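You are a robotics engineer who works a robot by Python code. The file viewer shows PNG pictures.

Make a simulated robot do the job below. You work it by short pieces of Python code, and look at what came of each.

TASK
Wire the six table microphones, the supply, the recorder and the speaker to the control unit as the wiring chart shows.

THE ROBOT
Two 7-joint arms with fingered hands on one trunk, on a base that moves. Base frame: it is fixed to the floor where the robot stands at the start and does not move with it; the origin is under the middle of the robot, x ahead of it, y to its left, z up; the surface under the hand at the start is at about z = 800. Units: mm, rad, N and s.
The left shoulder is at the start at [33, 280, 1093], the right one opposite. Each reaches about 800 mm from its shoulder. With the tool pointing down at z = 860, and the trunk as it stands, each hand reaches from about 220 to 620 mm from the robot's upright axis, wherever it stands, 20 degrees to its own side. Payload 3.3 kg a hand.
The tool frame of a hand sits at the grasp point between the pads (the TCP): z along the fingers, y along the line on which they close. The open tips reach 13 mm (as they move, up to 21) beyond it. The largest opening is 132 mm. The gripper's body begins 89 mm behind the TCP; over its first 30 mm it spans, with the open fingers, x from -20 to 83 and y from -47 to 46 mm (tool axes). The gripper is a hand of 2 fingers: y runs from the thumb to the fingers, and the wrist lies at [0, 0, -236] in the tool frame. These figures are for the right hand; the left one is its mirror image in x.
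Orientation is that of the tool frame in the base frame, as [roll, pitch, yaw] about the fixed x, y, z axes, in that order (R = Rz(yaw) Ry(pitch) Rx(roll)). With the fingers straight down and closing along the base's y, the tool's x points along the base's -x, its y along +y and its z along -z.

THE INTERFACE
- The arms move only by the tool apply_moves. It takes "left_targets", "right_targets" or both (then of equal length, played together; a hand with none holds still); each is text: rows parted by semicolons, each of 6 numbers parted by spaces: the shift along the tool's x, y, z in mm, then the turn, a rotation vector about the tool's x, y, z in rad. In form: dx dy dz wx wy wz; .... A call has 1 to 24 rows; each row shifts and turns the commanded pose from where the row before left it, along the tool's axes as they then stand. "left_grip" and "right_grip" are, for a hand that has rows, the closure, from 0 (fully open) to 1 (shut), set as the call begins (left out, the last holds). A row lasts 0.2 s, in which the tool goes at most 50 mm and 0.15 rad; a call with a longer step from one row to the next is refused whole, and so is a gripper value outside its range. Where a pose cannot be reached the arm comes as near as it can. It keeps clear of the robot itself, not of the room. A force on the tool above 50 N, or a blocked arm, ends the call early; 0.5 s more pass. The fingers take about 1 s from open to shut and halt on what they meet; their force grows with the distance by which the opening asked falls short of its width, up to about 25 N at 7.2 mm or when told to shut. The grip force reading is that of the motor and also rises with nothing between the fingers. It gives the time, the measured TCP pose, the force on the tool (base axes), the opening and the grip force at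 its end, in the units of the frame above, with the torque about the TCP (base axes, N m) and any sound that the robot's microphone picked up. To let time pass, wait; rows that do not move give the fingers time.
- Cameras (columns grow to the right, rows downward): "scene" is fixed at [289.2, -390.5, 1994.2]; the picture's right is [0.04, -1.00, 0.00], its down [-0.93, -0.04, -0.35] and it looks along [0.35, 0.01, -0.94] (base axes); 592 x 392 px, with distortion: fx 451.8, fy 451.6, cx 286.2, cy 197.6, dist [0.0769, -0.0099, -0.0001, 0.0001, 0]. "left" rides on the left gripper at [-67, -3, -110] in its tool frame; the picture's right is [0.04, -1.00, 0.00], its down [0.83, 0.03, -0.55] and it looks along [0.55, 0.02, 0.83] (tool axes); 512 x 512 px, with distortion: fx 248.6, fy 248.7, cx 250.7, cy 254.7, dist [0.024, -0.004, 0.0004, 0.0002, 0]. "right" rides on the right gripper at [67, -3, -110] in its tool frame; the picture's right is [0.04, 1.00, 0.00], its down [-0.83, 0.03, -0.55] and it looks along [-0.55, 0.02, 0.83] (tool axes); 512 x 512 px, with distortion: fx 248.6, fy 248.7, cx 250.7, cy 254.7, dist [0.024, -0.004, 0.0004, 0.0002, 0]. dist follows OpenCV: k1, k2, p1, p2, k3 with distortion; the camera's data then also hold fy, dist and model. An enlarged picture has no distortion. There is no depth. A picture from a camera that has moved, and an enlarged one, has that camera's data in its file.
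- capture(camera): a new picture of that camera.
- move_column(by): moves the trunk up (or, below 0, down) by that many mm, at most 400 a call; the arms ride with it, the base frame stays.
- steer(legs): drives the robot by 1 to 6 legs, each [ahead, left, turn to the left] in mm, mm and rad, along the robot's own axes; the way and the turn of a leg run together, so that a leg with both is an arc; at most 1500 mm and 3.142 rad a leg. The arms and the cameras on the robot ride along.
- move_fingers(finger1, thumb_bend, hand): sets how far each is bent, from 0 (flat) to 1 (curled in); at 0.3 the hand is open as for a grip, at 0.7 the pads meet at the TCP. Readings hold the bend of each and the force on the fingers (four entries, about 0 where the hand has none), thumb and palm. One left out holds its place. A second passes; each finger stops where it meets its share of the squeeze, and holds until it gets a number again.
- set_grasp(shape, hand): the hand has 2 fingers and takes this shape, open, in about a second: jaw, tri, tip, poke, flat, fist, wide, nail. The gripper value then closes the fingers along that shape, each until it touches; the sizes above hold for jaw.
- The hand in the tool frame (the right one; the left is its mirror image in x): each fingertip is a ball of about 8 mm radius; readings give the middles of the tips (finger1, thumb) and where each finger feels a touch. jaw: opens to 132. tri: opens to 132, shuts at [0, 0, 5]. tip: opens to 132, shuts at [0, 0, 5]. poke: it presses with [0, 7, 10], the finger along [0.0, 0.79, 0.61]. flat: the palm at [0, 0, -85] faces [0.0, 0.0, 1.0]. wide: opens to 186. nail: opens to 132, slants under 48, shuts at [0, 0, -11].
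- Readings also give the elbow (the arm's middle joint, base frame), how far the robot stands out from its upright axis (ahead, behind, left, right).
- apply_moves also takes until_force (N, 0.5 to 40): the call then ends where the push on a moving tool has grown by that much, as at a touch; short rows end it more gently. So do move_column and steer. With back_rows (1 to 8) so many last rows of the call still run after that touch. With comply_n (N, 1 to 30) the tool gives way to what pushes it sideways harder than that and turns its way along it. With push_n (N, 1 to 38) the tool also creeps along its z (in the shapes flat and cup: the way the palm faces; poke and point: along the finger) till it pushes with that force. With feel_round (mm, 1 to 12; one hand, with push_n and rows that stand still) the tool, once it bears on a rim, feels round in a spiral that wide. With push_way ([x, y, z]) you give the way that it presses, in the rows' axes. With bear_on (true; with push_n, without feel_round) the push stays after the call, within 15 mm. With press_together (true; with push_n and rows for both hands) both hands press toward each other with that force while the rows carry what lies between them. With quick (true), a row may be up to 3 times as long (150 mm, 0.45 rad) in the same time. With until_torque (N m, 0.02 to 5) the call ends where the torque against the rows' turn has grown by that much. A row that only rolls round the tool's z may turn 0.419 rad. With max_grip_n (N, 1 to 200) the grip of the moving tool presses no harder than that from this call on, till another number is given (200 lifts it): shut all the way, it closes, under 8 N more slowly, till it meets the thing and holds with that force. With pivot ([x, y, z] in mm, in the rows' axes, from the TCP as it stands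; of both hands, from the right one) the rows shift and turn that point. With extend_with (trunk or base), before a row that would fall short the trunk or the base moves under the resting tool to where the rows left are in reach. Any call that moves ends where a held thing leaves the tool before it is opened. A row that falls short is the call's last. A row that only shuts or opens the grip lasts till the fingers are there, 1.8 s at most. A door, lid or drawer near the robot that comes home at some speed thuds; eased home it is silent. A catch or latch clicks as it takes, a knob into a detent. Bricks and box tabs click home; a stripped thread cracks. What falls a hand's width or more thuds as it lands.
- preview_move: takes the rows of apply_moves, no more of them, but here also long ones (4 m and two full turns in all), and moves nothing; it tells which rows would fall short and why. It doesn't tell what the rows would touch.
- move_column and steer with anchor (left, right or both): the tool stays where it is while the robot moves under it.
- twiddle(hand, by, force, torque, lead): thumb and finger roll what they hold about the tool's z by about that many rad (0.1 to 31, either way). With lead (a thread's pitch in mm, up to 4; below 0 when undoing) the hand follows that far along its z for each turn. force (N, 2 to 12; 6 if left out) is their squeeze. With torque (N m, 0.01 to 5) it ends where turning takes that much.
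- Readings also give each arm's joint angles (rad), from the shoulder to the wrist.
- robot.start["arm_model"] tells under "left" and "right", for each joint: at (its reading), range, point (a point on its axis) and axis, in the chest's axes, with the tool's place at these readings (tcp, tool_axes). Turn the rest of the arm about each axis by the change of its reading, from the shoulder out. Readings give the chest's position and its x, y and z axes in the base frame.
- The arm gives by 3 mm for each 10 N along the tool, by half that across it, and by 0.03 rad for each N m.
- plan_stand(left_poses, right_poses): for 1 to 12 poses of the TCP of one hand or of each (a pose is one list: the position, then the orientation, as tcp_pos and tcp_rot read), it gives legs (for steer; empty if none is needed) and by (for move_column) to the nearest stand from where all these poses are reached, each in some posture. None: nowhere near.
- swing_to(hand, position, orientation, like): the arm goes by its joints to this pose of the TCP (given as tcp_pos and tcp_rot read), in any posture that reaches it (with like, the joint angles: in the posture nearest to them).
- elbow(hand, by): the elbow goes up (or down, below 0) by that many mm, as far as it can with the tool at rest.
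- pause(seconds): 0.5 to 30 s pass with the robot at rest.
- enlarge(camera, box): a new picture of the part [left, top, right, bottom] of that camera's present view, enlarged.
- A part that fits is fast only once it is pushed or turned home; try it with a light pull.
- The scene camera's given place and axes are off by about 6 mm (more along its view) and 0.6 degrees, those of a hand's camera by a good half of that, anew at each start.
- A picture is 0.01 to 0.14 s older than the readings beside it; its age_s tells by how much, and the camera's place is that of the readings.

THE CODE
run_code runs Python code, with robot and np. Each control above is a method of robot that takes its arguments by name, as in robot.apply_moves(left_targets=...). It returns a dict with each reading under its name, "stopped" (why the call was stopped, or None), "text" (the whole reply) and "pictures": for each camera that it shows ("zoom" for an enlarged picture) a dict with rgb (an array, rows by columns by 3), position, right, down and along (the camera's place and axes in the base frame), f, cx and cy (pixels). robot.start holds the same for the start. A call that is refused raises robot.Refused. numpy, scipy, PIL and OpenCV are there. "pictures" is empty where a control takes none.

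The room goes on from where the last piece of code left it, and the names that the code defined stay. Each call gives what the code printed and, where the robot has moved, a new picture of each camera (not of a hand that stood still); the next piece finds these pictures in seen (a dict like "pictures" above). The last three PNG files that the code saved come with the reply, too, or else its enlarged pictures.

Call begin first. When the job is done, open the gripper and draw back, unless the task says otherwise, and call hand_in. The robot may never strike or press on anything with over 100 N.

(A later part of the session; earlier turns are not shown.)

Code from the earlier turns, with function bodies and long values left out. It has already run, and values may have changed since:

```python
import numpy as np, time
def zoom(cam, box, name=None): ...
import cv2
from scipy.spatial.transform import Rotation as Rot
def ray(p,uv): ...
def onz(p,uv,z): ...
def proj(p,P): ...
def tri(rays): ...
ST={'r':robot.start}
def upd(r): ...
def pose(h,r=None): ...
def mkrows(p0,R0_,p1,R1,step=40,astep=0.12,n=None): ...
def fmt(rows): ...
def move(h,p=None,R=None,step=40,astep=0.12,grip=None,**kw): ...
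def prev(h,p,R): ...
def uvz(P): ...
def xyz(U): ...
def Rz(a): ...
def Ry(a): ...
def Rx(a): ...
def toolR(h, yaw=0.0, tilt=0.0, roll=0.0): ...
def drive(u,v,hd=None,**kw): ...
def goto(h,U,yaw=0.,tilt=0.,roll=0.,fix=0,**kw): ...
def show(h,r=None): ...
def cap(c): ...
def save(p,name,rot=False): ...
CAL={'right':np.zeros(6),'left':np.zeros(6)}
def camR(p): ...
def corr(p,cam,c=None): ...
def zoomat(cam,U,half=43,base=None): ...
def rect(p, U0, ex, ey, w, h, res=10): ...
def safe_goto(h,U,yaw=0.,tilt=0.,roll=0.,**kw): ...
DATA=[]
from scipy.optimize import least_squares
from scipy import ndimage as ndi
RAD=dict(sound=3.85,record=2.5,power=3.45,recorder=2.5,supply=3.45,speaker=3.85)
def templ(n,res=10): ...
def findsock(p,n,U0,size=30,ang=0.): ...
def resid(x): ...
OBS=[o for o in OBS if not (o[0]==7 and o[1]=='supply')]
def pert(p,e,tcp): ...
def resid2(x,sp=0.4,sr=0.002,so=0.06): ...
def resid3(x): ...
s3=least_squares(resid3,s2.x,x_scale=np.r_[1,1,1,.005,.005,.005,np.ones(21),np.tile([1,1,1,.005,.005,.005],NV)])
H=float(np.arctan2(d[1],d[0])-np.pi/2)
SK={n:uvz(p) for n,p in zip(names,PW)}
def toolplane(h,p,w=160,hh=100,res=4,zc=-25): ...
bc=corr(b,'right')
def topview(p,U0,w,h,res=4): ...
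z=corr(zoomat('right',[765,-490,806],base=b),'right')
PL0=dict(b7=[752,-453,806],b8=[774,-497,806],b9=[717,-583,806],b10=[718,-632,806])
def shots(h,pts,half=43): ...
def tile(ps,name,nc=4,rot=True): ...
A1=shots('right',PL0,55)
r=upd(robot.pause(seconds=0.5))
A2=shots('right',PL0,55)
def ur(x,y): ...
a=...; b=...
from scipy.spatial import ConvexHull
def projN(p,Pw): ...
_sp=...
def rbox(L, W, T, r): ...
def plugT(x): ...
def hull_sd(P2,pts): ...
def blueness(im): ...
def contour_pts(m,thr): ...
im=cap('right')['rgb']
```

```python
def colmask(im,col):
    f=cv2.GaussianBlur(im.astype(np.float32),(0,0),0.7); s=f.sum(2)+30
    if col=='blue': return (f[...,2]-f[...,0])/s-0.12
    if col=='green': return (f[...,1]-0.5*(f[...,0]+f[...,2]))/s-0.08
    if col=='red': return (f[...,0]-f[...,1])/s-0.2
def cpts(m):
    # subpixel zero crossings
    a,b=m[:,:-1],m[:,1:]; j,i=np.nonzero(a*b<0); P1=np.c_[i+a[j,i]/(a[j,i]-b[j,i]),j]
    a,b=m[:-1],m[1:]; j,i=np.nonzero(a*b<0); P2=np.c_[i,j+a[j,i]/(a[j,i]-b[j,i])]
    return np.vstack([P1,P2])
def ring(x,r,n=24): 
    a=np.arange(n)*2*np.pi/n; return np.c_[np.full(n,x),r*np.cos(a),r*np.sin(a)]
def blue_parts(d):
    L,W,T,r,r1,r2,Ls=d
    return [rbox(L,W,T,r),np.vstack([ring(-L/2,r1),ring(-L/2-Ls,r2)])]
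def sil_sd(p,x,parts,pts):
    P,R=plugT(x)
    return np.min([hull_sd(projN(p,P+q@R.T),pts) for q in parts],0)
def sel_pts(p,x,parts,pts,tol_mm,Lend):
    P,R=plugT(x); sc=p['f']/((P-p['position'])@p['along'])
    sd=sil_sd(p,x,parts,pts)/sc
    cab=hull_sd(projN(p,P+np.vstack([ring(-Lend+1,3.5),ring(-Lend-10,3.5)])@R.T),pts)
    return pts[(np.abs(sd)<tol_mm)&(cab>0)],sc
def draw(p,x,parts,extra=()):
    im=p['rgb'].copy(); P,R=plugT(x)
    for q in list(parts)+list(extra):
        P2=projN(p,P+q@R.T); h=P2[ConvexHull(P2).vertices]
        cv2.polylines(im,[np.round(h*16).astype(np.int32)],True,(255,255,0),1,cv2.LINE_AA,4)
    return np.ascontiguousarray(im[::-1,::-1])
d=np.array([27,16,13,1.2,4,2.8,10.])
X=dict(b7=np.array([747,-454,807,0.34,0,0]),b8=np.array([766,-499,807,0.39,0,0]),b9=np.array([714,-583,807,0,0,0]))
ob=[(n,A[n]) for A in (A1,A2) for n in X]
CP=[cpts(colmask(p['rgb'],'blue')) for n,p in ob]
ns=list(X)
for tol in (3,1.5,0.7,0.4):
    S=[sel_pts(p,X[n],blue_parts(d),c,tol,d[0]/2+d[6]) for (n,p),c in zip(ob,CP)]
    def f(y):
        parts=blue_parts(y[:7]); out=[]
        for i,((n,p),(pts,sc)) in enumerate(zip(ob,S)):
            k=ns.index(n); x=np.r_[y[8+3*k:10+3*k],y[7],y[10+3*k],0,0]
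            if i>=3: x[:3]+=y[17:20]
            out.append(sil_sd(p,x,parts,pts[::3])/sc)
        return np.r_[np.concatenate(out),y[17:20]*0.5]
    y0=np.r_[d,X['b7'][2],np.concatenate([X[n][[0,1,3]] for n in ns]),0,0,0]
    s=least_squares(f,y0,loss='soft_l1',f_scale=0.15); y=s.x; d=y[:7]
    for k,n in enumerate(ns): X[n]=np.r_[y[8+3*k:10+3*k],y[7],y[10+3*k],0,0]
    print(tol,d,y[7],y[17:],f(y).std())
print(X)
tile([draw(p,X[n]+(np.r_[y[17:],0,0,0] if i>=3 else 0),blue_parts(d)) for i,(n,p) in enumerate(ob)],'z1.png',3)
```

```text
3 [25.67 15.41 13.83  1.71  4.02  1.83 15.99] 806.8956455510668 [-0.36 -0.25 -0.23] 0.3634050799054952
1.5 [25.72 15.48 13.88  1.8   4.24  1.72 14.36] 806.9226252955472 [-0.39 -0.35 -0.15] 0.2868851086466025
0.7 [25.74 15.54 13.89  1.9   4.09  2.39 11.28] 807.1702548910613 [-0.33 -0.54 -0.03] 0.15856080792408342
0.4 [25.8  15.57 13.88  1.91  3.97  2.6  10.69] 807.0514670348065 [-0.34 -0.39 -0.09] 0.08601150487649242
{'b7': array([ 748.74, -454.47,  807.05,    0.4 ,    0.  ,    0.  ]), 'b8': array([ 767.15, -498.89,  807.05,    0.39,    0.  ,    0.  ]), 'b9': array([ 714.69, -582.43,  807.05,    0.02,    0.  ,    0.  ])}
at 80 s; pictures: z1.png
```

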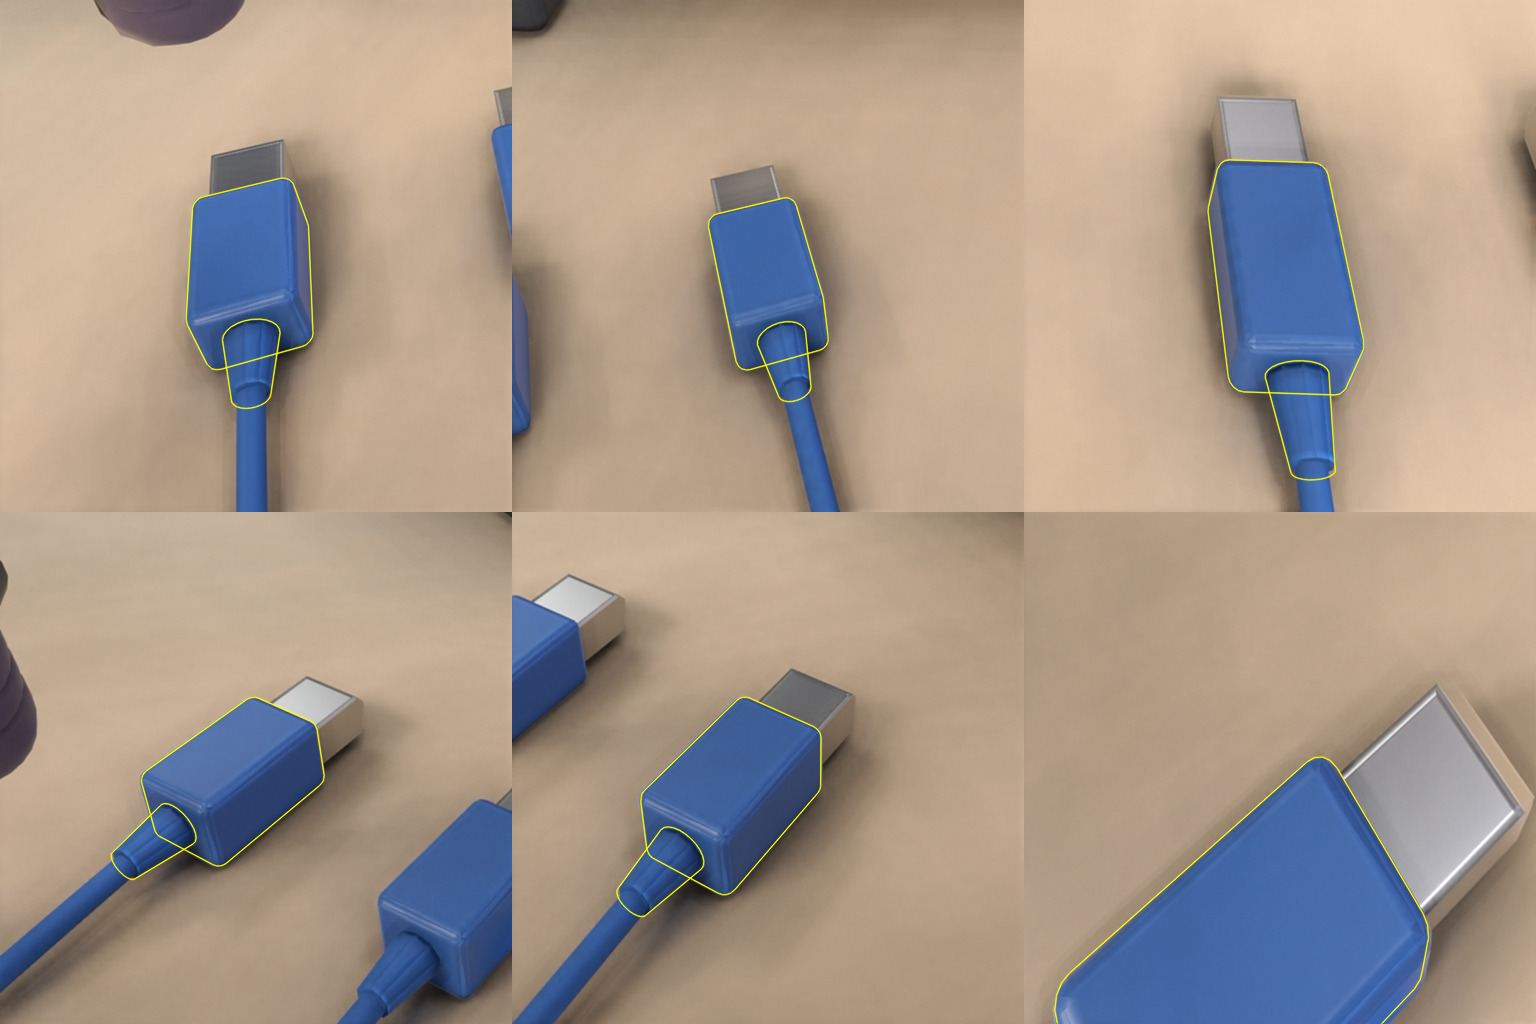

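```python
DB=np.array([25.9,15.6,13.9,1.9,4.0,2.7,10.]); BLUE=blue_parts(DB)
METAL={'blue':np.array([[x,sy*w,sz*t] for x,w,t in((13,5.8,4),(23.7,5.8,4),(25,4.8,3)) for sy in(-1,1) for sz in(-1,1)])}
ZS=829.0
G={'lineB':[840,-403,ZS]}
for n,uv in {'4in':(306,284),'4out':(260.5,282.5),'5in':(197,281),'5out':(151,279),'6in':(71,263),'6out':(17,260)}.items():
    G[n]=uvz(onz(bc,uv,ZS))
print(G)
RAYS={}
def look_sock(h,n,U,base=None,size=36,ang=0.):
    z=zoomat(h,U,43,base=base)
    if z is None: return None
    z=corr(z,h); uv,sc,U1,im=findsock(z,n,U,size,ang)
    return dict(ray=ray(z,uv),score=sc,U=U1,im=im,z=z,uv=uv)
def survey(h,ns,G,thr=0.55):
    upd(robot.pause(seconds=0.5)); b=cap(h); s=''
    for n in ns:
        o=look_sock(h,n,G[n],b)
        if o is None: continue
        if o['score']>thr:
            RAYS.setdefault(n,[]).append(o['ray']); o_,d_=o['ray']; s+='\n   %s %.2f %s'%(n,o['score'],uvz(o_+d_*(G[n][2]-o_[2])/d_[2]))
    print(s)
for U,yw,tl,ns_ in [([770,-420,870],0,0.35,['lineB','4in','4out']),([780,-450,900],0.3,0.05,['lineB','4in','4out']),([780,-510,850],0,0.45,['lineB','4in','4out','5in']),([780,-560,900],-0.3,0.05,['4in','4out','5in','5out']),([780,-620,850],0,0.45,['4out','5in','5out','6in']),([770,-670,890],0,0.1,['5in','5out','6in','6out']),([770,-730,850],0,0.45,['5out','6in','6out'])]:
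    r=safe_goto('right',U,yw,tl)
    if r is None: continue
    survey('right',ns_,G)
for n in RAYS:
    if len(RAYS[n])>1:
        P,e=tri(RAYS[n]); print(n,uvz(P),np.array(e))
```

```text
{'lineB': [840, -403, 829.0], '4in': array([ 864.38, -479.25,  829.  ]), '4out': array([ 864.84, -527.92,  829.  ]), '5in': array([ 866.54, -595.66,  829.  ]), '5out': array([ 865.74, -643.9 ,  829.  ]), '6in': array([ 840.64, -712.87,  829.  ]), '6out': array([ 838.79, -761.42,  829.  ])}

   lineB 0.77 [ 840.8  -401.92  829.  ]
   4in 0.75 [ 864.43 -480.84  829.  ]
   4out 0.63 [ 865.17 -529.37  829.  ]

   lineB 0.79 [ 839.77 -401.73  829.  ]
   4in 0.75 [ 862.65 -479.62  829.  ]
   4out 0.72 [ 863.2  -527.42  829.  ]

   4in 0.74 [ 863.87 -480.53  829.  ]
   4out 0.77 [ 864.67 -528.99  829.  ]
   5in 0.76 [ 865.79 -596.7   829.  ]

   4in 0.68 [ 862.05 -480.85  829.  ]
   4out 0.71 [ 862.68 -528.89  829.  ]
   5in 0.70 [ 863.55 -595.89  829.  ]
   5out 0.81 [ 864.19 -643.89  829.  ]

   4out 0.74 [ 863.86 -526.4   829.  ]
   5in 0.73 [ 864.9  -593.68  829.  ]
   5out 0.83 [ 865.66 -641.91  829.  ]
   6in 0.67 [ 839.19 -709.36  829.  ]

   5in 0.75 [ 865.7  -595.41  829.  ]
   5out 0.84 [ 866.3  -643.64  829.  ]
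   6in 0.74 [ 839.69 -711.27  829.  ]
   6out 0.77 [ 838.82 -759.47  829.  ]

   5out 0.79 [ 863.43 -643.23  829.  ]
   6in 0.76 [ 837.38 -710.25  829.  ]
   6out 0.79 [ 836.75 -758.02  829.  ]
lineB [ 838.87 -402.2   830.31] [0.06 0.06]
4in [ 862.24 -480.41  829.67] [0.59 0.82 0.43 0.78]
4out [ 862.01 -528.06  830.26] [0.62 1.   0.79 0.95 0.71]
5in [ 863.13 -595.36  830.25] [0.29 0.54 1.43 1.24]
5out [ 864.49 -643.08  829.36] [0.86 1.27 1.24 0.79]
6in [ 840.37 -710.47  828.02] [0.52 1.   0.77]
6out [ 838.65 -758.85  828.56] [0.78 0.78]
at 96 s; pictures: scene, right, 275_zoom.png, 276_zoom.png, 277_zoom.png
```

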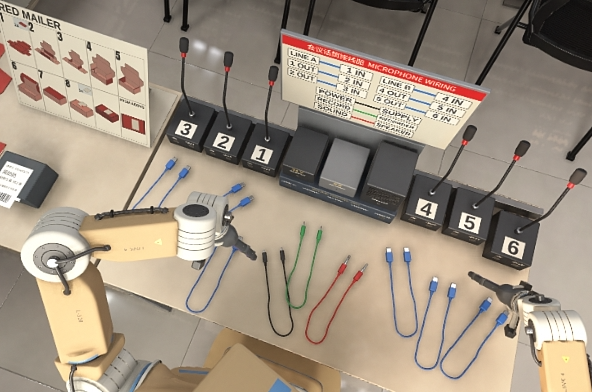

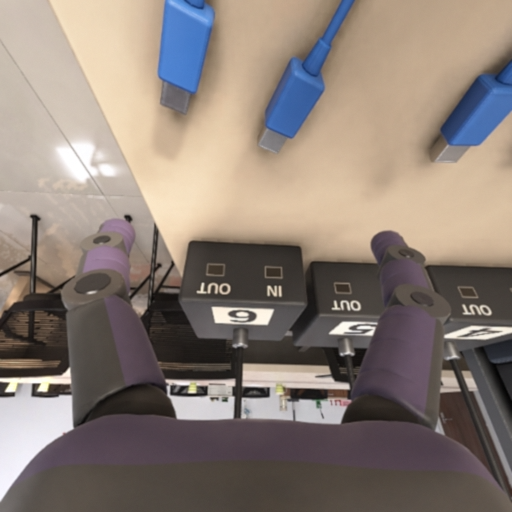

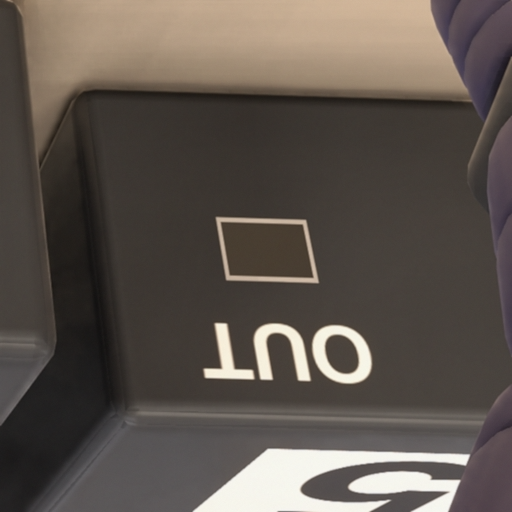

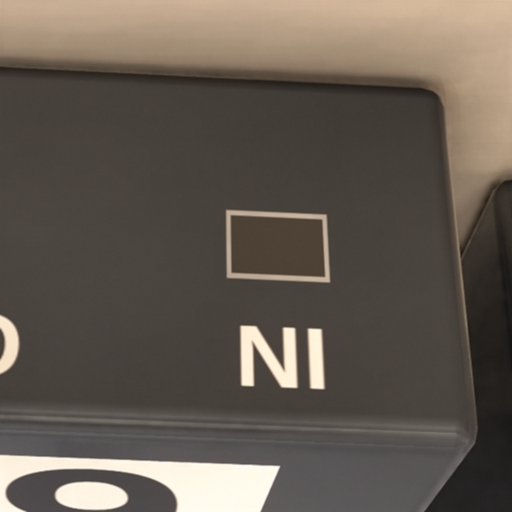

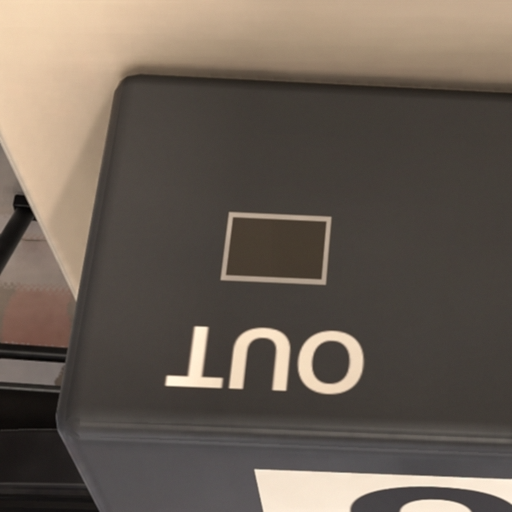

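```python
def peak(prof,c,w=7):
    i0=int(round(c))-w; s=prof[i0:i0+2*w+1].astype(float); k=s.argmax()
    l=s[:k+1].min(); r=s[k:].min()
    hl=(s[k]+l)/2; hr=(s[k]+r)/2
    a=k
    while a>0 and s[a]>hl: a-=1
    b=k
    while b<len(s)-1 and s[b]>hr: b+=1
    if a==k or b==k: return np.nan
    xa=a+(hl-s[a])/(s[a+1]-s[a]); xb=b-(hr-s[b])/(s[b-1]-s[b])
    return i0+(xa+xb)/2
def sockfit(z,n,U,ang=0.):
    uv,sc,U1,_=findsock(z,n,U,36,ang)
    ex=np.array([np.sin(ang),-np.cos(ang),0]); ey=np.array([0,0,-1.])
    res=20; im=rect(z,U1,ex,ey,24,24,res); g=im.astype(np.float32).mean(2); c=(g.shape[0]-1)/2
    if n in RAD:
        an=np.arange(48)*2*np.pi/48; rr=np.arange(0,8,1/res); pts=[]
        for a in an:
            pr=ndi.map_coordinates(g,[c+rr*res*np.sin(a),c+rr*res*np.cos(a)],order=1)
            q=peak(pr,RAD[n]*res,16)/res
            if np.isfinite(q): pts.append([q*np.cos(a),q*np.sin(a)])
        pts=np.array(pts)
        s=least_squares(lambda y:np.hypot(*(pts-y[:2]).T)-y[2],[0,0,RAD[n]],loss='cauchy',f_scale=0.05).x
        dx,dy,size=s[0],s[1],np.array([2*s[2],2*s[2]])
    else:
        px=g[int(c-3*res):int(c+3*res)].mean(0); py=g[:,int(c-5*res):int(c+5*res)].mean(1)
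        l,r_=peak(px,c-6.7*res,22),peak(px,c+6.7*res,22); t,b=peak(py,c-4.75*res,22),peak(py,c+4.75*res,22)
        dx=((l+r_)/2-c)/res; dy=((t+b)/2-c)/res; size=np.array([r_-l,b-t])/res
    return U1+dx*ex+dy*ey,size,sc,im
# sizes from the calibration views
P3=s3.x[6:27].reshape(-1,3); E3=s3.x[27:].reshape(-1,6); SZ={}
for k,n,uv in OBS:
    p=pert(corr(DATA[k]['z'][n],'right'),E3[k],np.array(DATA[k]['r']['right_tcp_pos']))
    U,size,sc,im=sockfit(p,n,SK[n]); SZ.setdefault(n,[]).append(size)
for n in SZ: print(n,np.median(SZ[n],0).round(3).tolist(),np.std(SZ[n],0).round(3).tolist())
b=cap('right')
G.update({'4in':[863.3,-480.4,ZS],'4out':[863.9,-528.3,ZS],'5in':[864.6,-595.4,ZS],'5out':[865.2,-643.2,ZS],'6in':[839,-710.5,ZS],'6out':[838.2,-758.7,ZS],'lineB':[840,-403,ZS]})
ims=[]
for n in ('5out','6in','6out'):
    z=corr(zoomat('right',G[n],base=b),'right'); U,size,sc,im=sockfit(z,n,G[n]); print(n,U,size,sc); ims.append(im)
save(np.hstack(ims),'z1.png')
```

```text
sound [8.086, 8.086] [0.008, 0.008]
record [5.202, 5.202] [0.006, 0.006]
power [7.17, 7.17] [0.005, 0.005]
recorder [5.164, 5.164] [0.008, 0.008]
lineA [13.721, 9.851] [0.005, 0.007]
supply [7.195, 7.195] [0.007, 0.007]
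speaker [8.104, 8.104] [0.028, 0.028]
5out [ 865.2  -642.45  828.2 ] [13.79  9.84] 0.809500515460968
6in [ 839.   -710.04  828.16] [13.67  9.85] 0.8418546915054321
6out [ 838.2  -758.2   828.24] [13.73  9.85] 0.8161848783493042
at 96 s; pictures: z1.png
```

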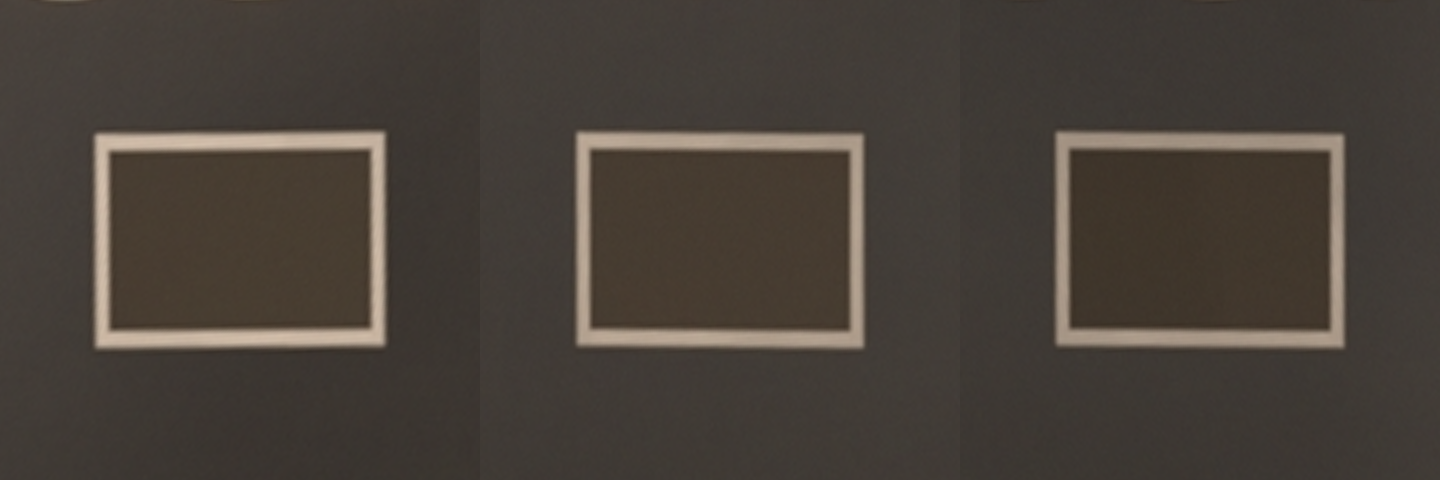

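```python
TRUE={n:np.median(SZ[n],0) for n in SZ}
YAW={'4in':0.0135,'4out':0.0135,'5in':0.014,'5out':0.014,'6in':-0.016,'6out':-0.016}
for n in SK: G[n]=SK[n].copy()
def sock3d(h,n,base=None,U=None):
    U=np.array(G[n] if U is None else U,float); z=corr(zoomat(h,U,base=base),h); ang=YAW.get(n,0.)
    o=uvz(z['position'])
    for i in range(2):
        U1,size,sc,im=sockfit(z,n,U,ang)
        k=(TRUE[n if n in RAD else 'lineA'].sum()/size.sum())
        U=o+(U1-o)*k
    return U,sc,size,im
PARTS={'blue':BLUE}; LEND={'blue':23.}
def plugfit(h,x0,col='blue',free=(0,1,2,3,4,5),tols=(4,2,1,0.5,0.3),z=None,half=43,prior=None):
    x=np.array(x0,float); free=list(free)
    if z is None: z=corr(zoomat(h,x[:3],half),h)
    c=cpts(colmask(z['rgb'],col)); parts=PARTS[col]; sc_=np.array([1,1,1,.03,.03,.03])
    for tol in tols:
        pts,sc=sel_pts(z,x,parts,c,tol,LEND[col]); pts=pts[::2]
        def f(y):
            xx=x.copy(); xx[free]=y
            return np.r_[sil_sd(z,xx,parts,pts)/sc,(xx-x0)/sc_*0.01]
        s=least_squares(f,x[free],loss='cauchy',f_scale=tol/4,x_scale=sc_[free]); x[free]=s.x
    return x,float(np.sqrt(np.mean(s.fun**2))),len(pts),z
def pp(x): return '%s  ypr %s'%(np.round(x[:3],2),np.round(np.degrees(x[3:]),1))
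def grip(h,g,n=3,**kw):
    return upd(robot.apply_moves(**{h+'_targets':fmt([[0]*6]*n),h+'_grip':g},**kw))
def shift(h,dU,n=None,step=10,rv=None,about=None,still=0,**kw):
    # relative move in table axes; rv: turn (table axes) about the point `about` (table coords)
    p0,R0_=pose(h); R1=R0_; p1=p0+xyz(dU)
    if rv is not None:
        Q=Rot.from_rotvec(xyz(rv)).as_matrix(); R1=Q@R0_
        if about is not None: a=xyz(about); p1=a+Q@(p0-a)+xyz(dU)
    rows=mkrows(p0,R0_,p1,R1,step,0.08,n)+[np.zeros(6)]*still
    return upd(robot.apply_moves(**{h+'_targets':fmt(rows)},**kw))
TILT=0.35
BALL={'right':np.array([0,-2.3,4.6]),'left':np.array([0,0,4.6])}
def hover(h,x,dz=25,ahead=0.5,tilt=None):
    tilt=TILT if tilt is None else tilt
    R=toolR(h,x[3],tilt); B=np.array([x[0]+ahead*np.cos(x[3]),x[1]+ahead*np.sin(x[3]),808.8+dz])
    return safe_goto(h,B-uvz(R@BALL[h]),x[3],tilt)
r=shift('right',[-20,0,30],step=40)
r=grip('right',0.78)
r=safe_goto('right',[748,-454,870],0.4,TILT)
r=hover('right',X['b7']); r=upd(robot.pause(seconds=0.7)); show('right'); print(r['right_fingertips'])
x,e,n,z=plugfit('right',X['b7']); print(pp(x),e,n)
x2,e,n,z=plugfit('right',X['b7'],free=(0,1,2,3),z=z); print(pp(x2),e,n)
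save(draw(z,x,BLUE,[METAL['blue']]),'z1.png')
save(toolplane('right',zoom('right',[150,150,350,350]),w=80,hh=60,res=8,zc=0),'z2.png')
```

```text
right uvz [ 749.17 -453.14  837.  ] yaw,roll,tilt deg [22.9  -0.19 20.28] F [-0.32 -0.63  0.  ] open 28.2 gf 0.0 q [1.969, 0.459, -1.988, 1.597, -1.035, 0.044, 0.763]
[[0.3, 22.2, 4.8], [0.1, -22.8, 5.4]]
[ 748.59 -455.87  806.9 ]  ypr [22.9 -1.5  0.4] 0.03351236089591076 433
[ 749.2  -455.67  806.14]  ypr [22.8  0.   0. ] 0.046054127438599365 438
at 103 s; pictures: scene, right, z1.png, z2.png
```

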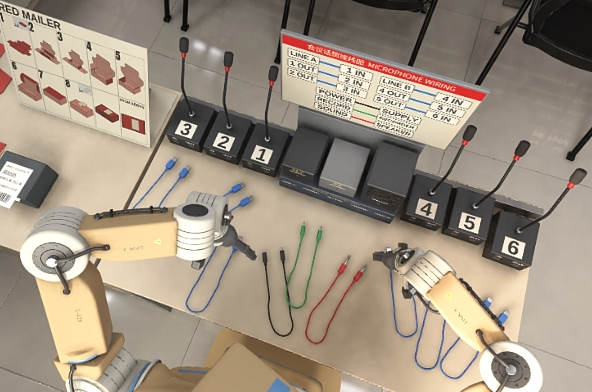

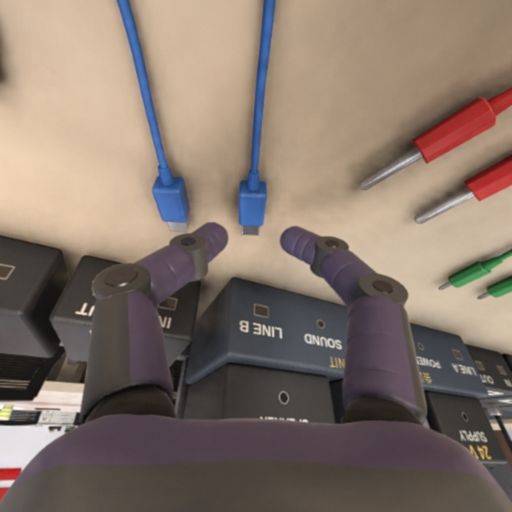

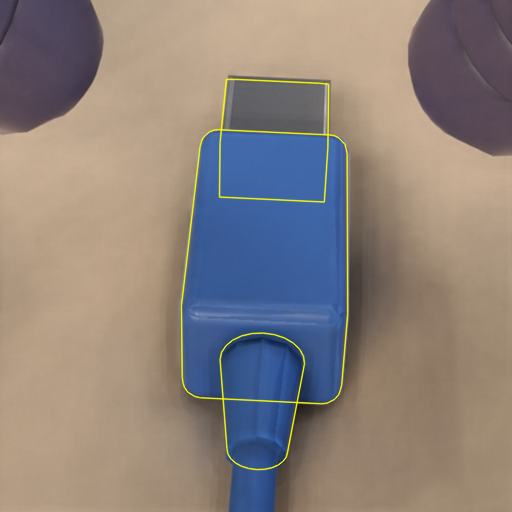

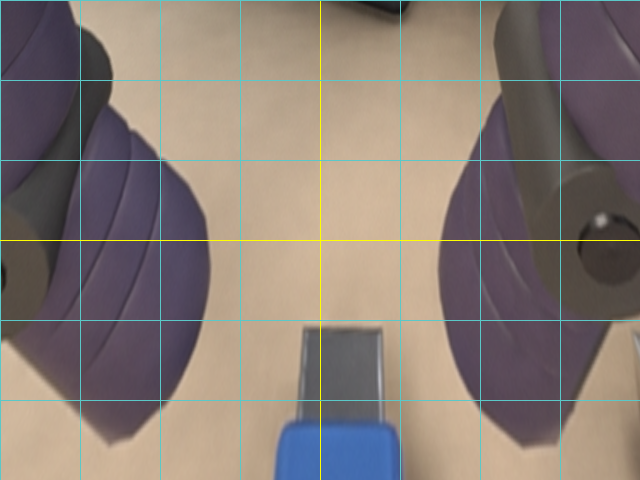

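```python
def edge_pts(z,x,segs,rng=0.9,n=12):
    # strongest edge near each model segment (plug frame); returns list of (segment index, pixel)
    P,R=plugT(x); sc=z['f']/((P-z['position'])@z['along']); g=cv2.GaussianBlur(z['rgb'].astype(np.float32),(0,0),0.8); out=[]
    for k,(a,b) in enumerate(segs):
        A,B=projN(z,P+np.array([a,b],float)@R.T); t=(B-A)/np.linalg.norm(B-A); nr=np.array([-t[1],t[0]])
        ss=np.arange(-rng*sc,rng*sc,0.25); prof=0
        for f in np.linspace(0.15,0.85,n):
            Q=A+f*(B-A)+ss[:,None]*nr
            prof=prof+np.stack([ndi.map_coordinates(g[...,c],[Q[:,1],Q[:,0]],order=1) for c in range(3)],1)/n
        gr=np.linalg.norm(np.gradient(prof,axis=0),axis=1)*4
        i=gr.argmax()
        if gr[i]>4: out.append((k,(A+B)/2+ss[i]*nr))
    return out
def seg_res(z,x,segs,eps):
    P,R=plugT(x); sc=z['f']/((P-z['position'])@z['along']); out=[]
    for k,q in eps:
        A,B=projN(z,P+np.array(segs[k],float)@R.T); t=(B-A)/np.linalg.norm(B-A); out.append(np.cross(t,q-A)/sc)
    return np.array(out)
ob2=[(X[n].copy(),p) for n,p in ob[:5]]+[(x2.copy(),z)]
for i in (3,4): ob2[i][0][:3]+=y[17:20]
d=DB.copy(); xm=23.7
for tol in (0.5,0.3):
    S=[sel_pts(p,xx,blue_parts(d),cpts(colmask(p['rgb'],'blue')),tol,23) for xx,p in ob2]
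    EP=[edge_pts(p,xx,[([xm,-5.8,4],[xm,5.8,4])]) for xx,p in ob2]
    def f(y):
        dd=np.r_[y[:6],10]; parts=blue_parts(dd); out=[]
        for i,((xx,p),(pts,sc)) in enumerate(zip(ob2,S)):
            x_=np.r_[y[7+4*i:11+4*i],0,0]
            out.append(sil_sd(p,x_,parts,pts[::3])/sc); out.append(5*seg_res(p,x_,[([y[6],-5.8,4],[y[6],5.8,4])],EP[i])); out.append([(x_[2]-807)*0.1])
        return np.concatenate(out)
    s=least_squares(f,np.r_[d[:6],xm,np.concatenate([xx[:4] for xx,p in ob2])],loss='soft_l1',f_scale=0.1)
    d=np.r_[s.x[:6],10]; xm=s.x[6]; ob2=[(np.r_[s.x[7+4*i:11+4*i],0,0],p) for i,(xx,p) in enumerate(ob2)]
    print(d,xm,s.fun.std(),[round(o[0][2],2) for o in ob2])
DB=d; BLUE=blue_parts(DB); PARTS['blue']=BLUE
SEGS={'blue':[([xm,-5.8,4],[xm,5.8,4])]}
def plugfit(h,x0,col='blue',free=(0,1,2,3,4,5),tols=(4,2,1,0.5,0.3),z=None,half=43,usetip=True):
    x0=np.array(x0,float); x=x0.copy(); free=list(free)
    if z is None: z=corr(zoomat(h,x[:3],half),h)
    c=cpts(colmask(z['rgb'],col)); parts=PARTS[col]; sc_=np.array([1,1,1,.03,.03,.03]); segs=SEGS.get(col,[])
    for tol in tols:
        pts,sc=sel_pts(z,x,parts,c,tol,LEND[col]); pts=pts[::2]
        eps=edge_pts(z,x,segs) if (tol<=0.5 and usetip) else []
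        def f(y):
            xx=x.copy(); xx[free]=y
            return np.r_[sil_sd(z,xx,parts,pts)/sc,np.repeat(seg_res(z,xx,segs,eps),40),(xx-x0)/sc_*0.01]
        s=least_squares(f,x[free],loss='cauchy',f_scale=tol/4,x_scale=sc_[free]); x[free]=s.x
    return x,float(np.sqrt(np.mean(s.fun**2))),len(pts),z
for xx,p in ob2:
    x_,e,n,_=plugfit('right',xx,z=p); print(pp(x_),round(e,3),n)
```

```text
[25.74 15.56 13.88  1.92  3.96  2.66 10.  ] 23.873715891270805 0.07630162453310867 [np.float64(807.05), np.float64(807.39), np.float64(807.22), np.float64(806.82), np.float64(807.64), np.float64(806.74)]
[25.73 15.56 13.88  1.9   3.95  2.66 10.  ] 23.913402845033637 0.07305215572578552 [np.float64(807.12), np.float64(807.39), np.float64(807.23), np.float64(806.74), np.float64(807.59), np.float64(806.68)]
[ 748.86 -454.46  807.02]  ypr [22.4  0.3  0. ] 0.084 283
[ 767.12 -498.91  807.09]  ypr [22.5  0.2  0.3] 0.038 284
[ 714.34 -582.26  807.63]  ypr [ 0.6 -1.4 -0.2] 0.048 316
[ 748.22 -454.85  806.86]  ypr [23.8 -1.3 -0.8] 0.055 369
[ 766.41 -499.88  807.68]  ypr [22.6 -0.1 -0.6] 0.031 391
[ 748.61 -455.89  806.85]  ypr [22.9 -0.2  0.4] 0.034 438
at 103 s; pictures: none, as the robot has not moved
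```

```python
def ballc(h,r=None):
    r=r or ST['r']; p,R=pose(h,r); t=np.array(r[h+'_fingertips']).mean(0)
    return uvz(p+R@np.array([0,t[1],t[2]]))
BALL={'right':np.array([0,-0.5,4.8]),'left':np.array([0,0,4.8])}
x,e,n,z=plugfit('right',X['b7'],free=(0,1,2,3)); print(pp(x))
B=ballc('right'); T=np.array([x[0]+0.5*np.cos(x[3]),x[1]+0.5*np.sin(x[3]),x[2]+5]); print(B,T)
r=shift('right',[T[0]-B[0],T[1]-B[1],-5],n=1)
r=shift('right',[0,0,T[2]-B[2]+5],step=8,still=2); show('right'); print(ballc('right'))
r=shift('right',[0,0,-6],step=0.7,until_force=2); show('right'); print(ballc('right'),r['right_fingertips'],r['right_finger forces'])
x,e,n,z=plugfit('right',x,free=(0,1,2,3)); print(pp(x),e,n)
save(draw(z,x,BLUE,[METAL['blue']]),'z1.png')
```

```text
[ 748.76 -455.85  806.65]  ypr [22.8  0.   0. ]
[ 750.92 -452.74  832.22] [ 749.23 -455.66  811.65]
right uvz [ 746.42 -455.39  817.8 ] yaw,roll,tilt deg [22.86 -0.3  20.28] F [-0.04 -0.85 -0.7 ] open 28.2 gf 0.0 q [1.925, 0.468, -1.998, 1.6, -1.007, 0.003, 0.75]
[ 748.18 -455.    813.02]
STOPPED: stopped in row 7 (right hand): the force on the tool changed by as much as was asked; the commanded pose now lies on the row's line, as far along as the tool got
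right uvz [ 747.38 -455.08  814.9 ] yaw,roll,tilt deg [22.9  -0.19 20.28] F [-1.39 -0.24  1.3 ] open 28.9 gf 0.0 q [1.92, 0.468, -1.997, 1.604, -1.005, -0.003, 0.754]
[ 749.13 -454.68  810.12] [[0.3, 22.2, 4.8], [0.1, -22.8, 5.4]] [0.6, 0.0, 0.1, 0.1, 0.0, 0.0]
[ 748.7  -455.5   806.89]  ypr [22.5  0.   0. ] 0.04126541693262871 439
at 106 s; pictures: scene, right, z1.png
```

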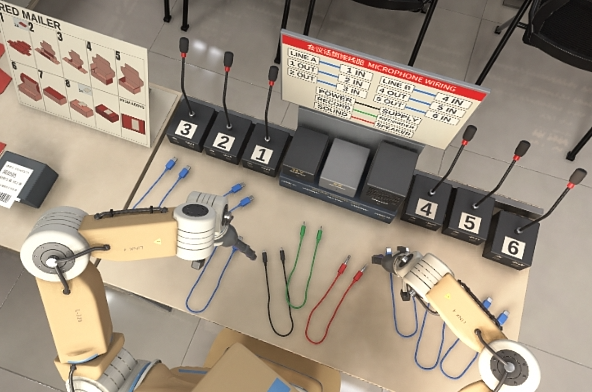

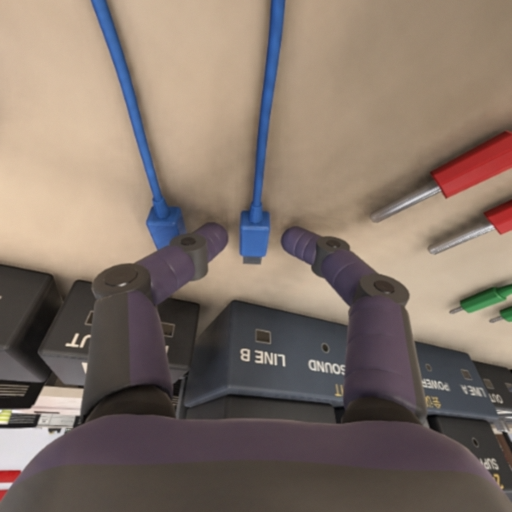

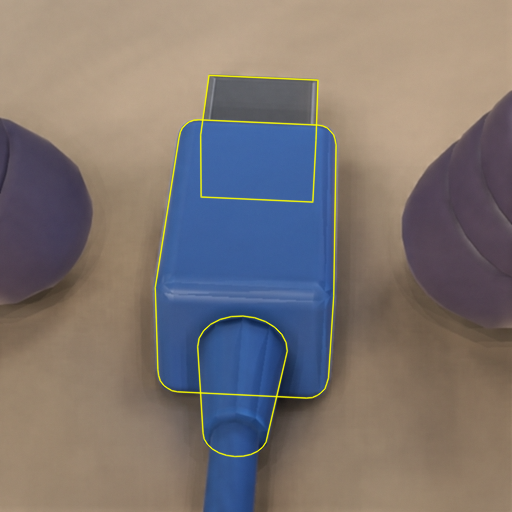

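```python
r=shift('right',[0,0,-1],n=1,still=4); show('right'); print(ballc('right'),r['right_fingertips'],r['right_finger forces'])
r=shift('right',[0,0,-0.7],n=1,still=4); show('right'); print(ballc('right'),r['right_fingertips'],r['right_finger forces'])
x,e,n,z=plugfit('right',x,free=(0,1,2,3)); print(pp(x),e,n)
print(r['text'])
save(draw(z,x,BLUE,[METAL['blue']]),'z1.png')
```

```text
right uvz [ 747.25 -454.7   814.8 ] yaw,roll,tilt deg [22.9  -0.19 20.28] F [ 0.56 -0.76  1.4 ] open 29.0 gf 0.0 q [1.92, 0.468, -1.997, 1.604, -1.005, -0.003, 0.754]
[ 749.01 -454.3   810.02] [[0.3, 22.2, 4.8], [0.1, -22.8, 5.4]] [0.9, 0.0, 0.0, 0.0, 0.4, 0.1]
right uvz [ 746.97 -454.48  816.  ] yaw,roll,tilt deg [22.9  -0.19 20.4 ] F [-0.8 -1.1  2.8] open 28.4 gf 0.0 q [1.92, 0.468, -1.997, 1.604, -1.004, -0.003, 0.754]
[ 748.73 -454.07  811.22] [[0.3, 22.2, 4.8], [0.1, -22.8, 5.4]] [3.1, 0.0, 0.1, 0.1, 0.7, 0.1]
[ 748.63 -454.71  806.54]  ypr [22.9  0.   0. ] 0.051065507314361686 442
time_s: 108.3
left_tcp_pos: [535.9, -240.3, 998.3]
left_tcp_rot: [-3.14, 0.005, -0.312]
left_contact_force: [-0.2, -0.8, -0.5]
left_mean force: [-0.19, 0.17, -0.01]
left_moment: [-0.02, 0.02, 0.0]
left_opening: 131.9
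left_gripper_force: 0.1
left_shape: jaw
left_bend: [0.3, 0.3]
left_finger forces: [0.1, 0.1, 0.0, 0.0, 0.1, 0.1]
left_fingertips: [[-0.3, 73.9, 4.9], [-0.6, -75.0, 5.4]]
left_joint angles: [2.564, 0.365, -2.03, 1.848, -1.262, 0.799, 1.403]
left_elbow: [445.6, -38.6, 1309.7]
right_tcp_pos: [571.2, -662.0, 816.0]
right_tcp_rot: [-3.138, 0.356, -3.053]
right_contact_force: [-1.1, -0.8, 2.8]
right_mean force: [-0.38, -0.63, 3.77]
right_moment: [0.02, 0.04, 0.04]
right_opening: 28.4
right_gripper_force: 0.0
right_shape: jaw
right_bend: [0.62, 0.61]
right_finger forces: [3.1, 0.0, 0.1, 0.1, 0.7, 0.1]
right_fingertips: [[0.3, 22.2, 4.8], [0.1, -22.8, 5.4]]
right_touch: [[5.0, 21.4, 14.3], [4.6, -25.6, 14.5]]
right_joint angles: [1.92, 0.468, -1.997, 1.604, -1.004, -0.003, 0.754]
right_elbow: [300.8, -777.4, 1154.6]
right joints allow a turn about the tool's z of: [2.443, -4.014]
trunk travel left (down, up): [-374.0, 387.0]
robot x, y, heading: [134.6, -316.6, -0.309]
stands out: [544.0, 301.0, 425.0, 461.0]
chest position: [153.0, -322.8, 1091.3]
chest axes: [[0.9504, -0.3034, -0.068], [0.3041, 0.9526, 0.0001], [0.0647, -0.0208, 0.9977]]
at 108 s; pictures: scene, z1.png
```

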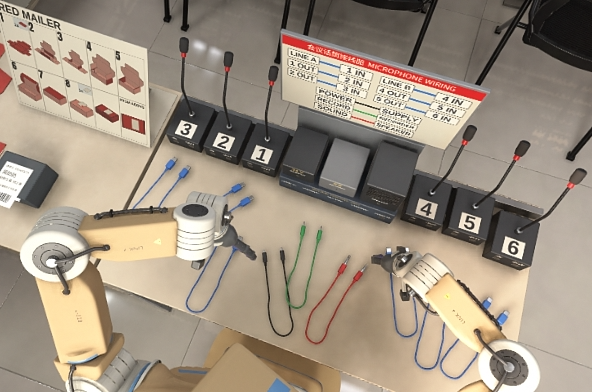

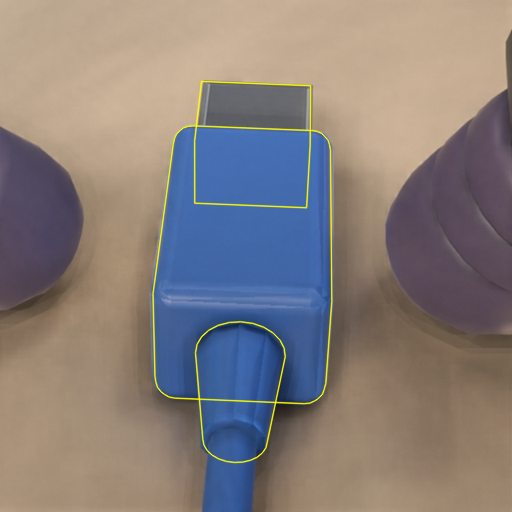

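```python
MT={}
ms=[]
for D in DATA:
    p,R=pose('right',D['r']); b=D['base']; ms.append(np.r_[R.T@(b['position']-p),Rot.from_matrix(R.T@camR(b)).as_rotvec()])
ms=np.array(ms); print(ms.mean(0).round(4).tolist(),ms.std(0).round(4).tolist())
MT['right']=(ms[:,:3].mean(0),Rot.from_rotvec(ms[:,3:]).mean().as_matrix())
def toolof(h,z):
    # tool pose that belongs to a corrected picture
    c=CAL[h]; Rc=camR(z)@Rot.from_rotvec(c[3:]).as_matrix().T; pc=z['position']-Rc@c[:3]
    R=Rc@MT[h][1].T; return pc-R@MT[h][0],R
def intool(h,x,z):
    p,R=toolof(h,z); P,Q=plugT(x); return R.T@(P-p),R.T@Q
def fromtool(h,g,pR=None):
    p,R=pR or pose(h); Q=Rz(-H)@R@g[1]; a=Rot.from_matrix(Q).as_euler('ZYX')
    return np.r_[uvz(p+R@g[0]),a[0],-a[1],a[2]]
g0=intool('right',x,z); print(g0[0])
r=shift('right',[0,0,1.5],n=1,still=2); show('right')
r=grip('right',1.0,n=6,max_grip_n=20); show('right'); print(r['right_fingertips'],r['right_finger forces'],r.get('right_touch'))
x,e,n,z=plugfit('right',fromtool('right',g0)); print(pp(x),e,n); g1=intool('right',x,z); print(g1[0]); a=draw(z,x,BLUE,[METAL['blue']])
r=shift('right',[0,0,22],step=6,still=3); show('right'); print(r['right_fingertips'],r['right_finger forces'],r.get('right_touch'))
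x,e,n,z=plugfit('right',fromtool('right',g1)); print(pp(x),e,n); g1=intool('right',x,z); print(g1[0])
save(np.hstack([a,draw(z,x,BLUE,[METAL['blue']])]),'z1.png')
```

```text
[67.5663, -3.84, -110.3082, -0.4649, -0.4468, 1.482] [1.1181, 1.2312, 0.8338, 0.0009, 0.0012, 0.0012]
[ 2.21 -2.18  7.43]
right uvz [ 748.01 -455.09  815.5 ] yaw,roll,tilt deg [22.9  -0.19 20.28] F [-1.05 -0.65  2.1 ] open 30.0 gf 0.0 q [1.92, 0.468, -1.997, 1.604, -1.005, -0.002, 0.752]
right uvz [ 745.45 -454.97  814.5 ] yaw,roll,tilt deg [22.9  -0.19 20.28] F [-0.58 -1.13 -0.6 ] open 13.5 gf 8.8 q [1.92, 0.469, -1.997, 1.607, -1.005, -0.003, 0.754]
[[-0.2, 15.8, 5.0], [0.4, -12.7, 3.9]] [7.9, 0.1, 0.1, 0.0, 8.0, 0.1] [[-0.2, 9.0, 5.5], [0.2, -7.0, 3.9]]
[ 745.5  -454.65  808.26]  ypr [22.8 -0.7 -0.9] 0.07397760473040255 370
[2.64 0.62 5.95]
right uvz [ 746.5  -454.63  838.6 ] yaw,roll,tilt deg [22.9  -0.19 20.28] F [-0.45 -0.57 -0.7 ] open 13.4 gf 9.2 q [1.965, 0.475, -1.974, 1.611, -1.049, 0.037, 0.759]
[[-0.2, 15.8, 5.0], [0.4, -12.7, 3.9]] [7.9, 0.0, 0.0, 0.0, 8.0, 0.0] [[0.0, 9.1, 5.0], [0.5, -7.8, 4.6]]
[ 745.8  -453.85  831.03]  ypr [23.1 -0.7 -0.4] 0.08375878897267916 384
[2.68 0.66 5.76]
at 112 s; pictures: scene, right, z1.png
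```

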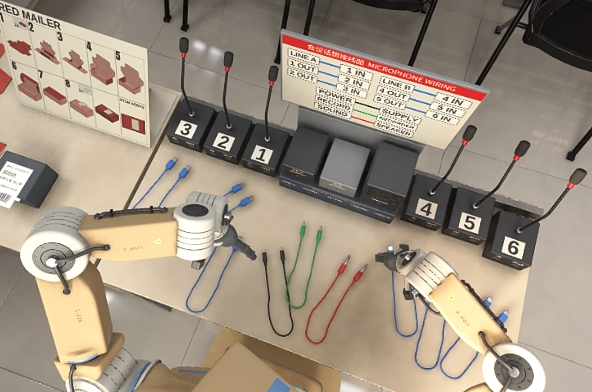

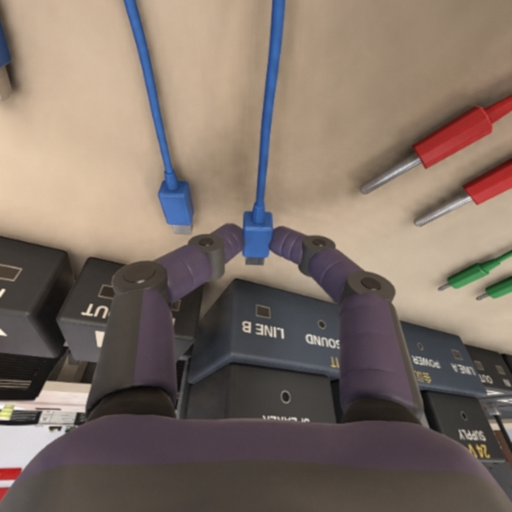

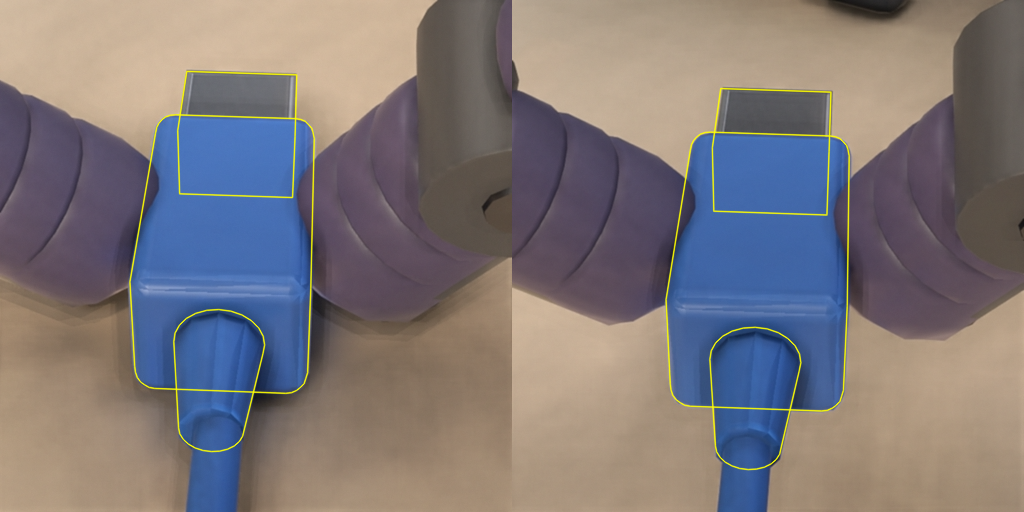

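```python
MT['right']=(np.array([67.3,-3.4,-110.2]),MT['right'][1])
TIP={'blue':25.0}
HOLD={}
def place(h,xt,g=None,step=15,**kw):
    g=g or HOLD[h]['g']; P,Q=plugT(np.array(xt,float)); R=Q@g[1].T; p=P-R@g[0]
    t=prev(h,p,R)
    if not t.startswith('every row'): print('NOT REACHABLE',t); return None
    return move(h,p,R,step=step,astep=0.07,**kw)
def front(n,col,gap,dz=0.):
    a=YAW.get(n,0.); d=TIP[col]+gap
    return np.array([G[n][0]-d*np.cos(a),G[n][1]-d*np.sin(a),G[n][2]+dz,a,0,0])
def measure(h,free=None,**kw):
    col=HOLD[h]['col']; b=cap(h); bc=corr(b,h)
    x0=fromtool(h,HOLD[h]['g'],toolof(h,bc))
    z=corr(zoomat(h,x0[:3],43,base=b),h); x0=fromtool(h,HOLD[h]['g'],toolof(h,z))
    x,e,n,z=plugfit(h,x0,col,z=z,free=free or ((0,1,2,3,4,5) if col=='blue' else (0,1,2,3,4)),**kw)
    HOLD[h]['g']=intool(h,x,z)
    print('plug',pp(x),'res %.3f n %d'%(e,n),'in tool',HOLD[h]['g'][0])
    return x,z,b
def tipof(x,col):
    P,Q=plugT(x); return uvz(P+Q@[TIP[col],0,0])
def check(h,n):
    col=HOLD[h]['col']; x,z,b=measure(h)
    U,sc,size,im=sock3d(h,n,b)
    a=YAW.get(n,0.); e=Rz(-a)@(U-tipof(x,col))
    print('socket',n,U,'score %.2f'%sc,size,' socket-tip (ahead,left,up)',e)
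    return dict(x=x,z=z,U=U,e=e,sc=sc,im=im,a=a,col=col,n=n,size=size)
def correct(h,c,gap,rot=True):
    x=c['x']; d=Rz(c['a'])@(c['e']-[gap,0,0]); rv=None
    if rot:
        Qt=Rz(c['a'])@(np.eye(3) if c['col']=='blue' else Rx(x[5])); Q=Rz(x[3])@Ry(-x[4])@Rx(x[5]); rv=Rot.from_matrix(Qt@Q.T).as_rotvec()
    p,R=toolof(h,c['z']); off=uvz(pose(h)[0]-p)
    return shift(h,d,rv=rv,about=tipof(x,c['col'])+off,step=6,still=3)
def pic(c,name='z1.png'):
    a=draw(c['z'],c['x'],PARTS[c['col']],[METAL[c['col']]]); save(np.hstack([a,cv2.resize(c['im'],(512,512))]),name)
HOLD['right']=dict(col='blue',g=g1)
x,z,b=measure('right')
r=place('right',front('lineB','blue',17)); r=upd(robot.pause(seconds=0.6)); show('right')
c=check('right','lineB'); pic(c)
```

```text
plug [ 746.33 -453.69  830.54]  ypr [23.  -0.4 -0. ] res 0.080 n 383 in tool [2.06 1.05 6.52]
right uvz [ 797.88 -405.15  835.3 ] yaw,roll,tilt deg [-0.52  0.03 20.57] F [0.48 0.79 0.  ] open 13.4 gf 9.2 q [1.885, 0.117, -1.951, 1.148, -1.168, 0.052, 1.075]
plug [ 797.94 -404.16  827.99]  ypr [0.2 0.1 0.4] res 0.105 n 372 in tool [1.92 1.16 6.69]
socket lineB [ 839.04 -402.41  829.97] score 0.78 [13.72  9.85]  socket-tip (ahead,left,up) [16.1   1.64  1.94]
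at 115 s; pictures: scene, right, z1.png
```

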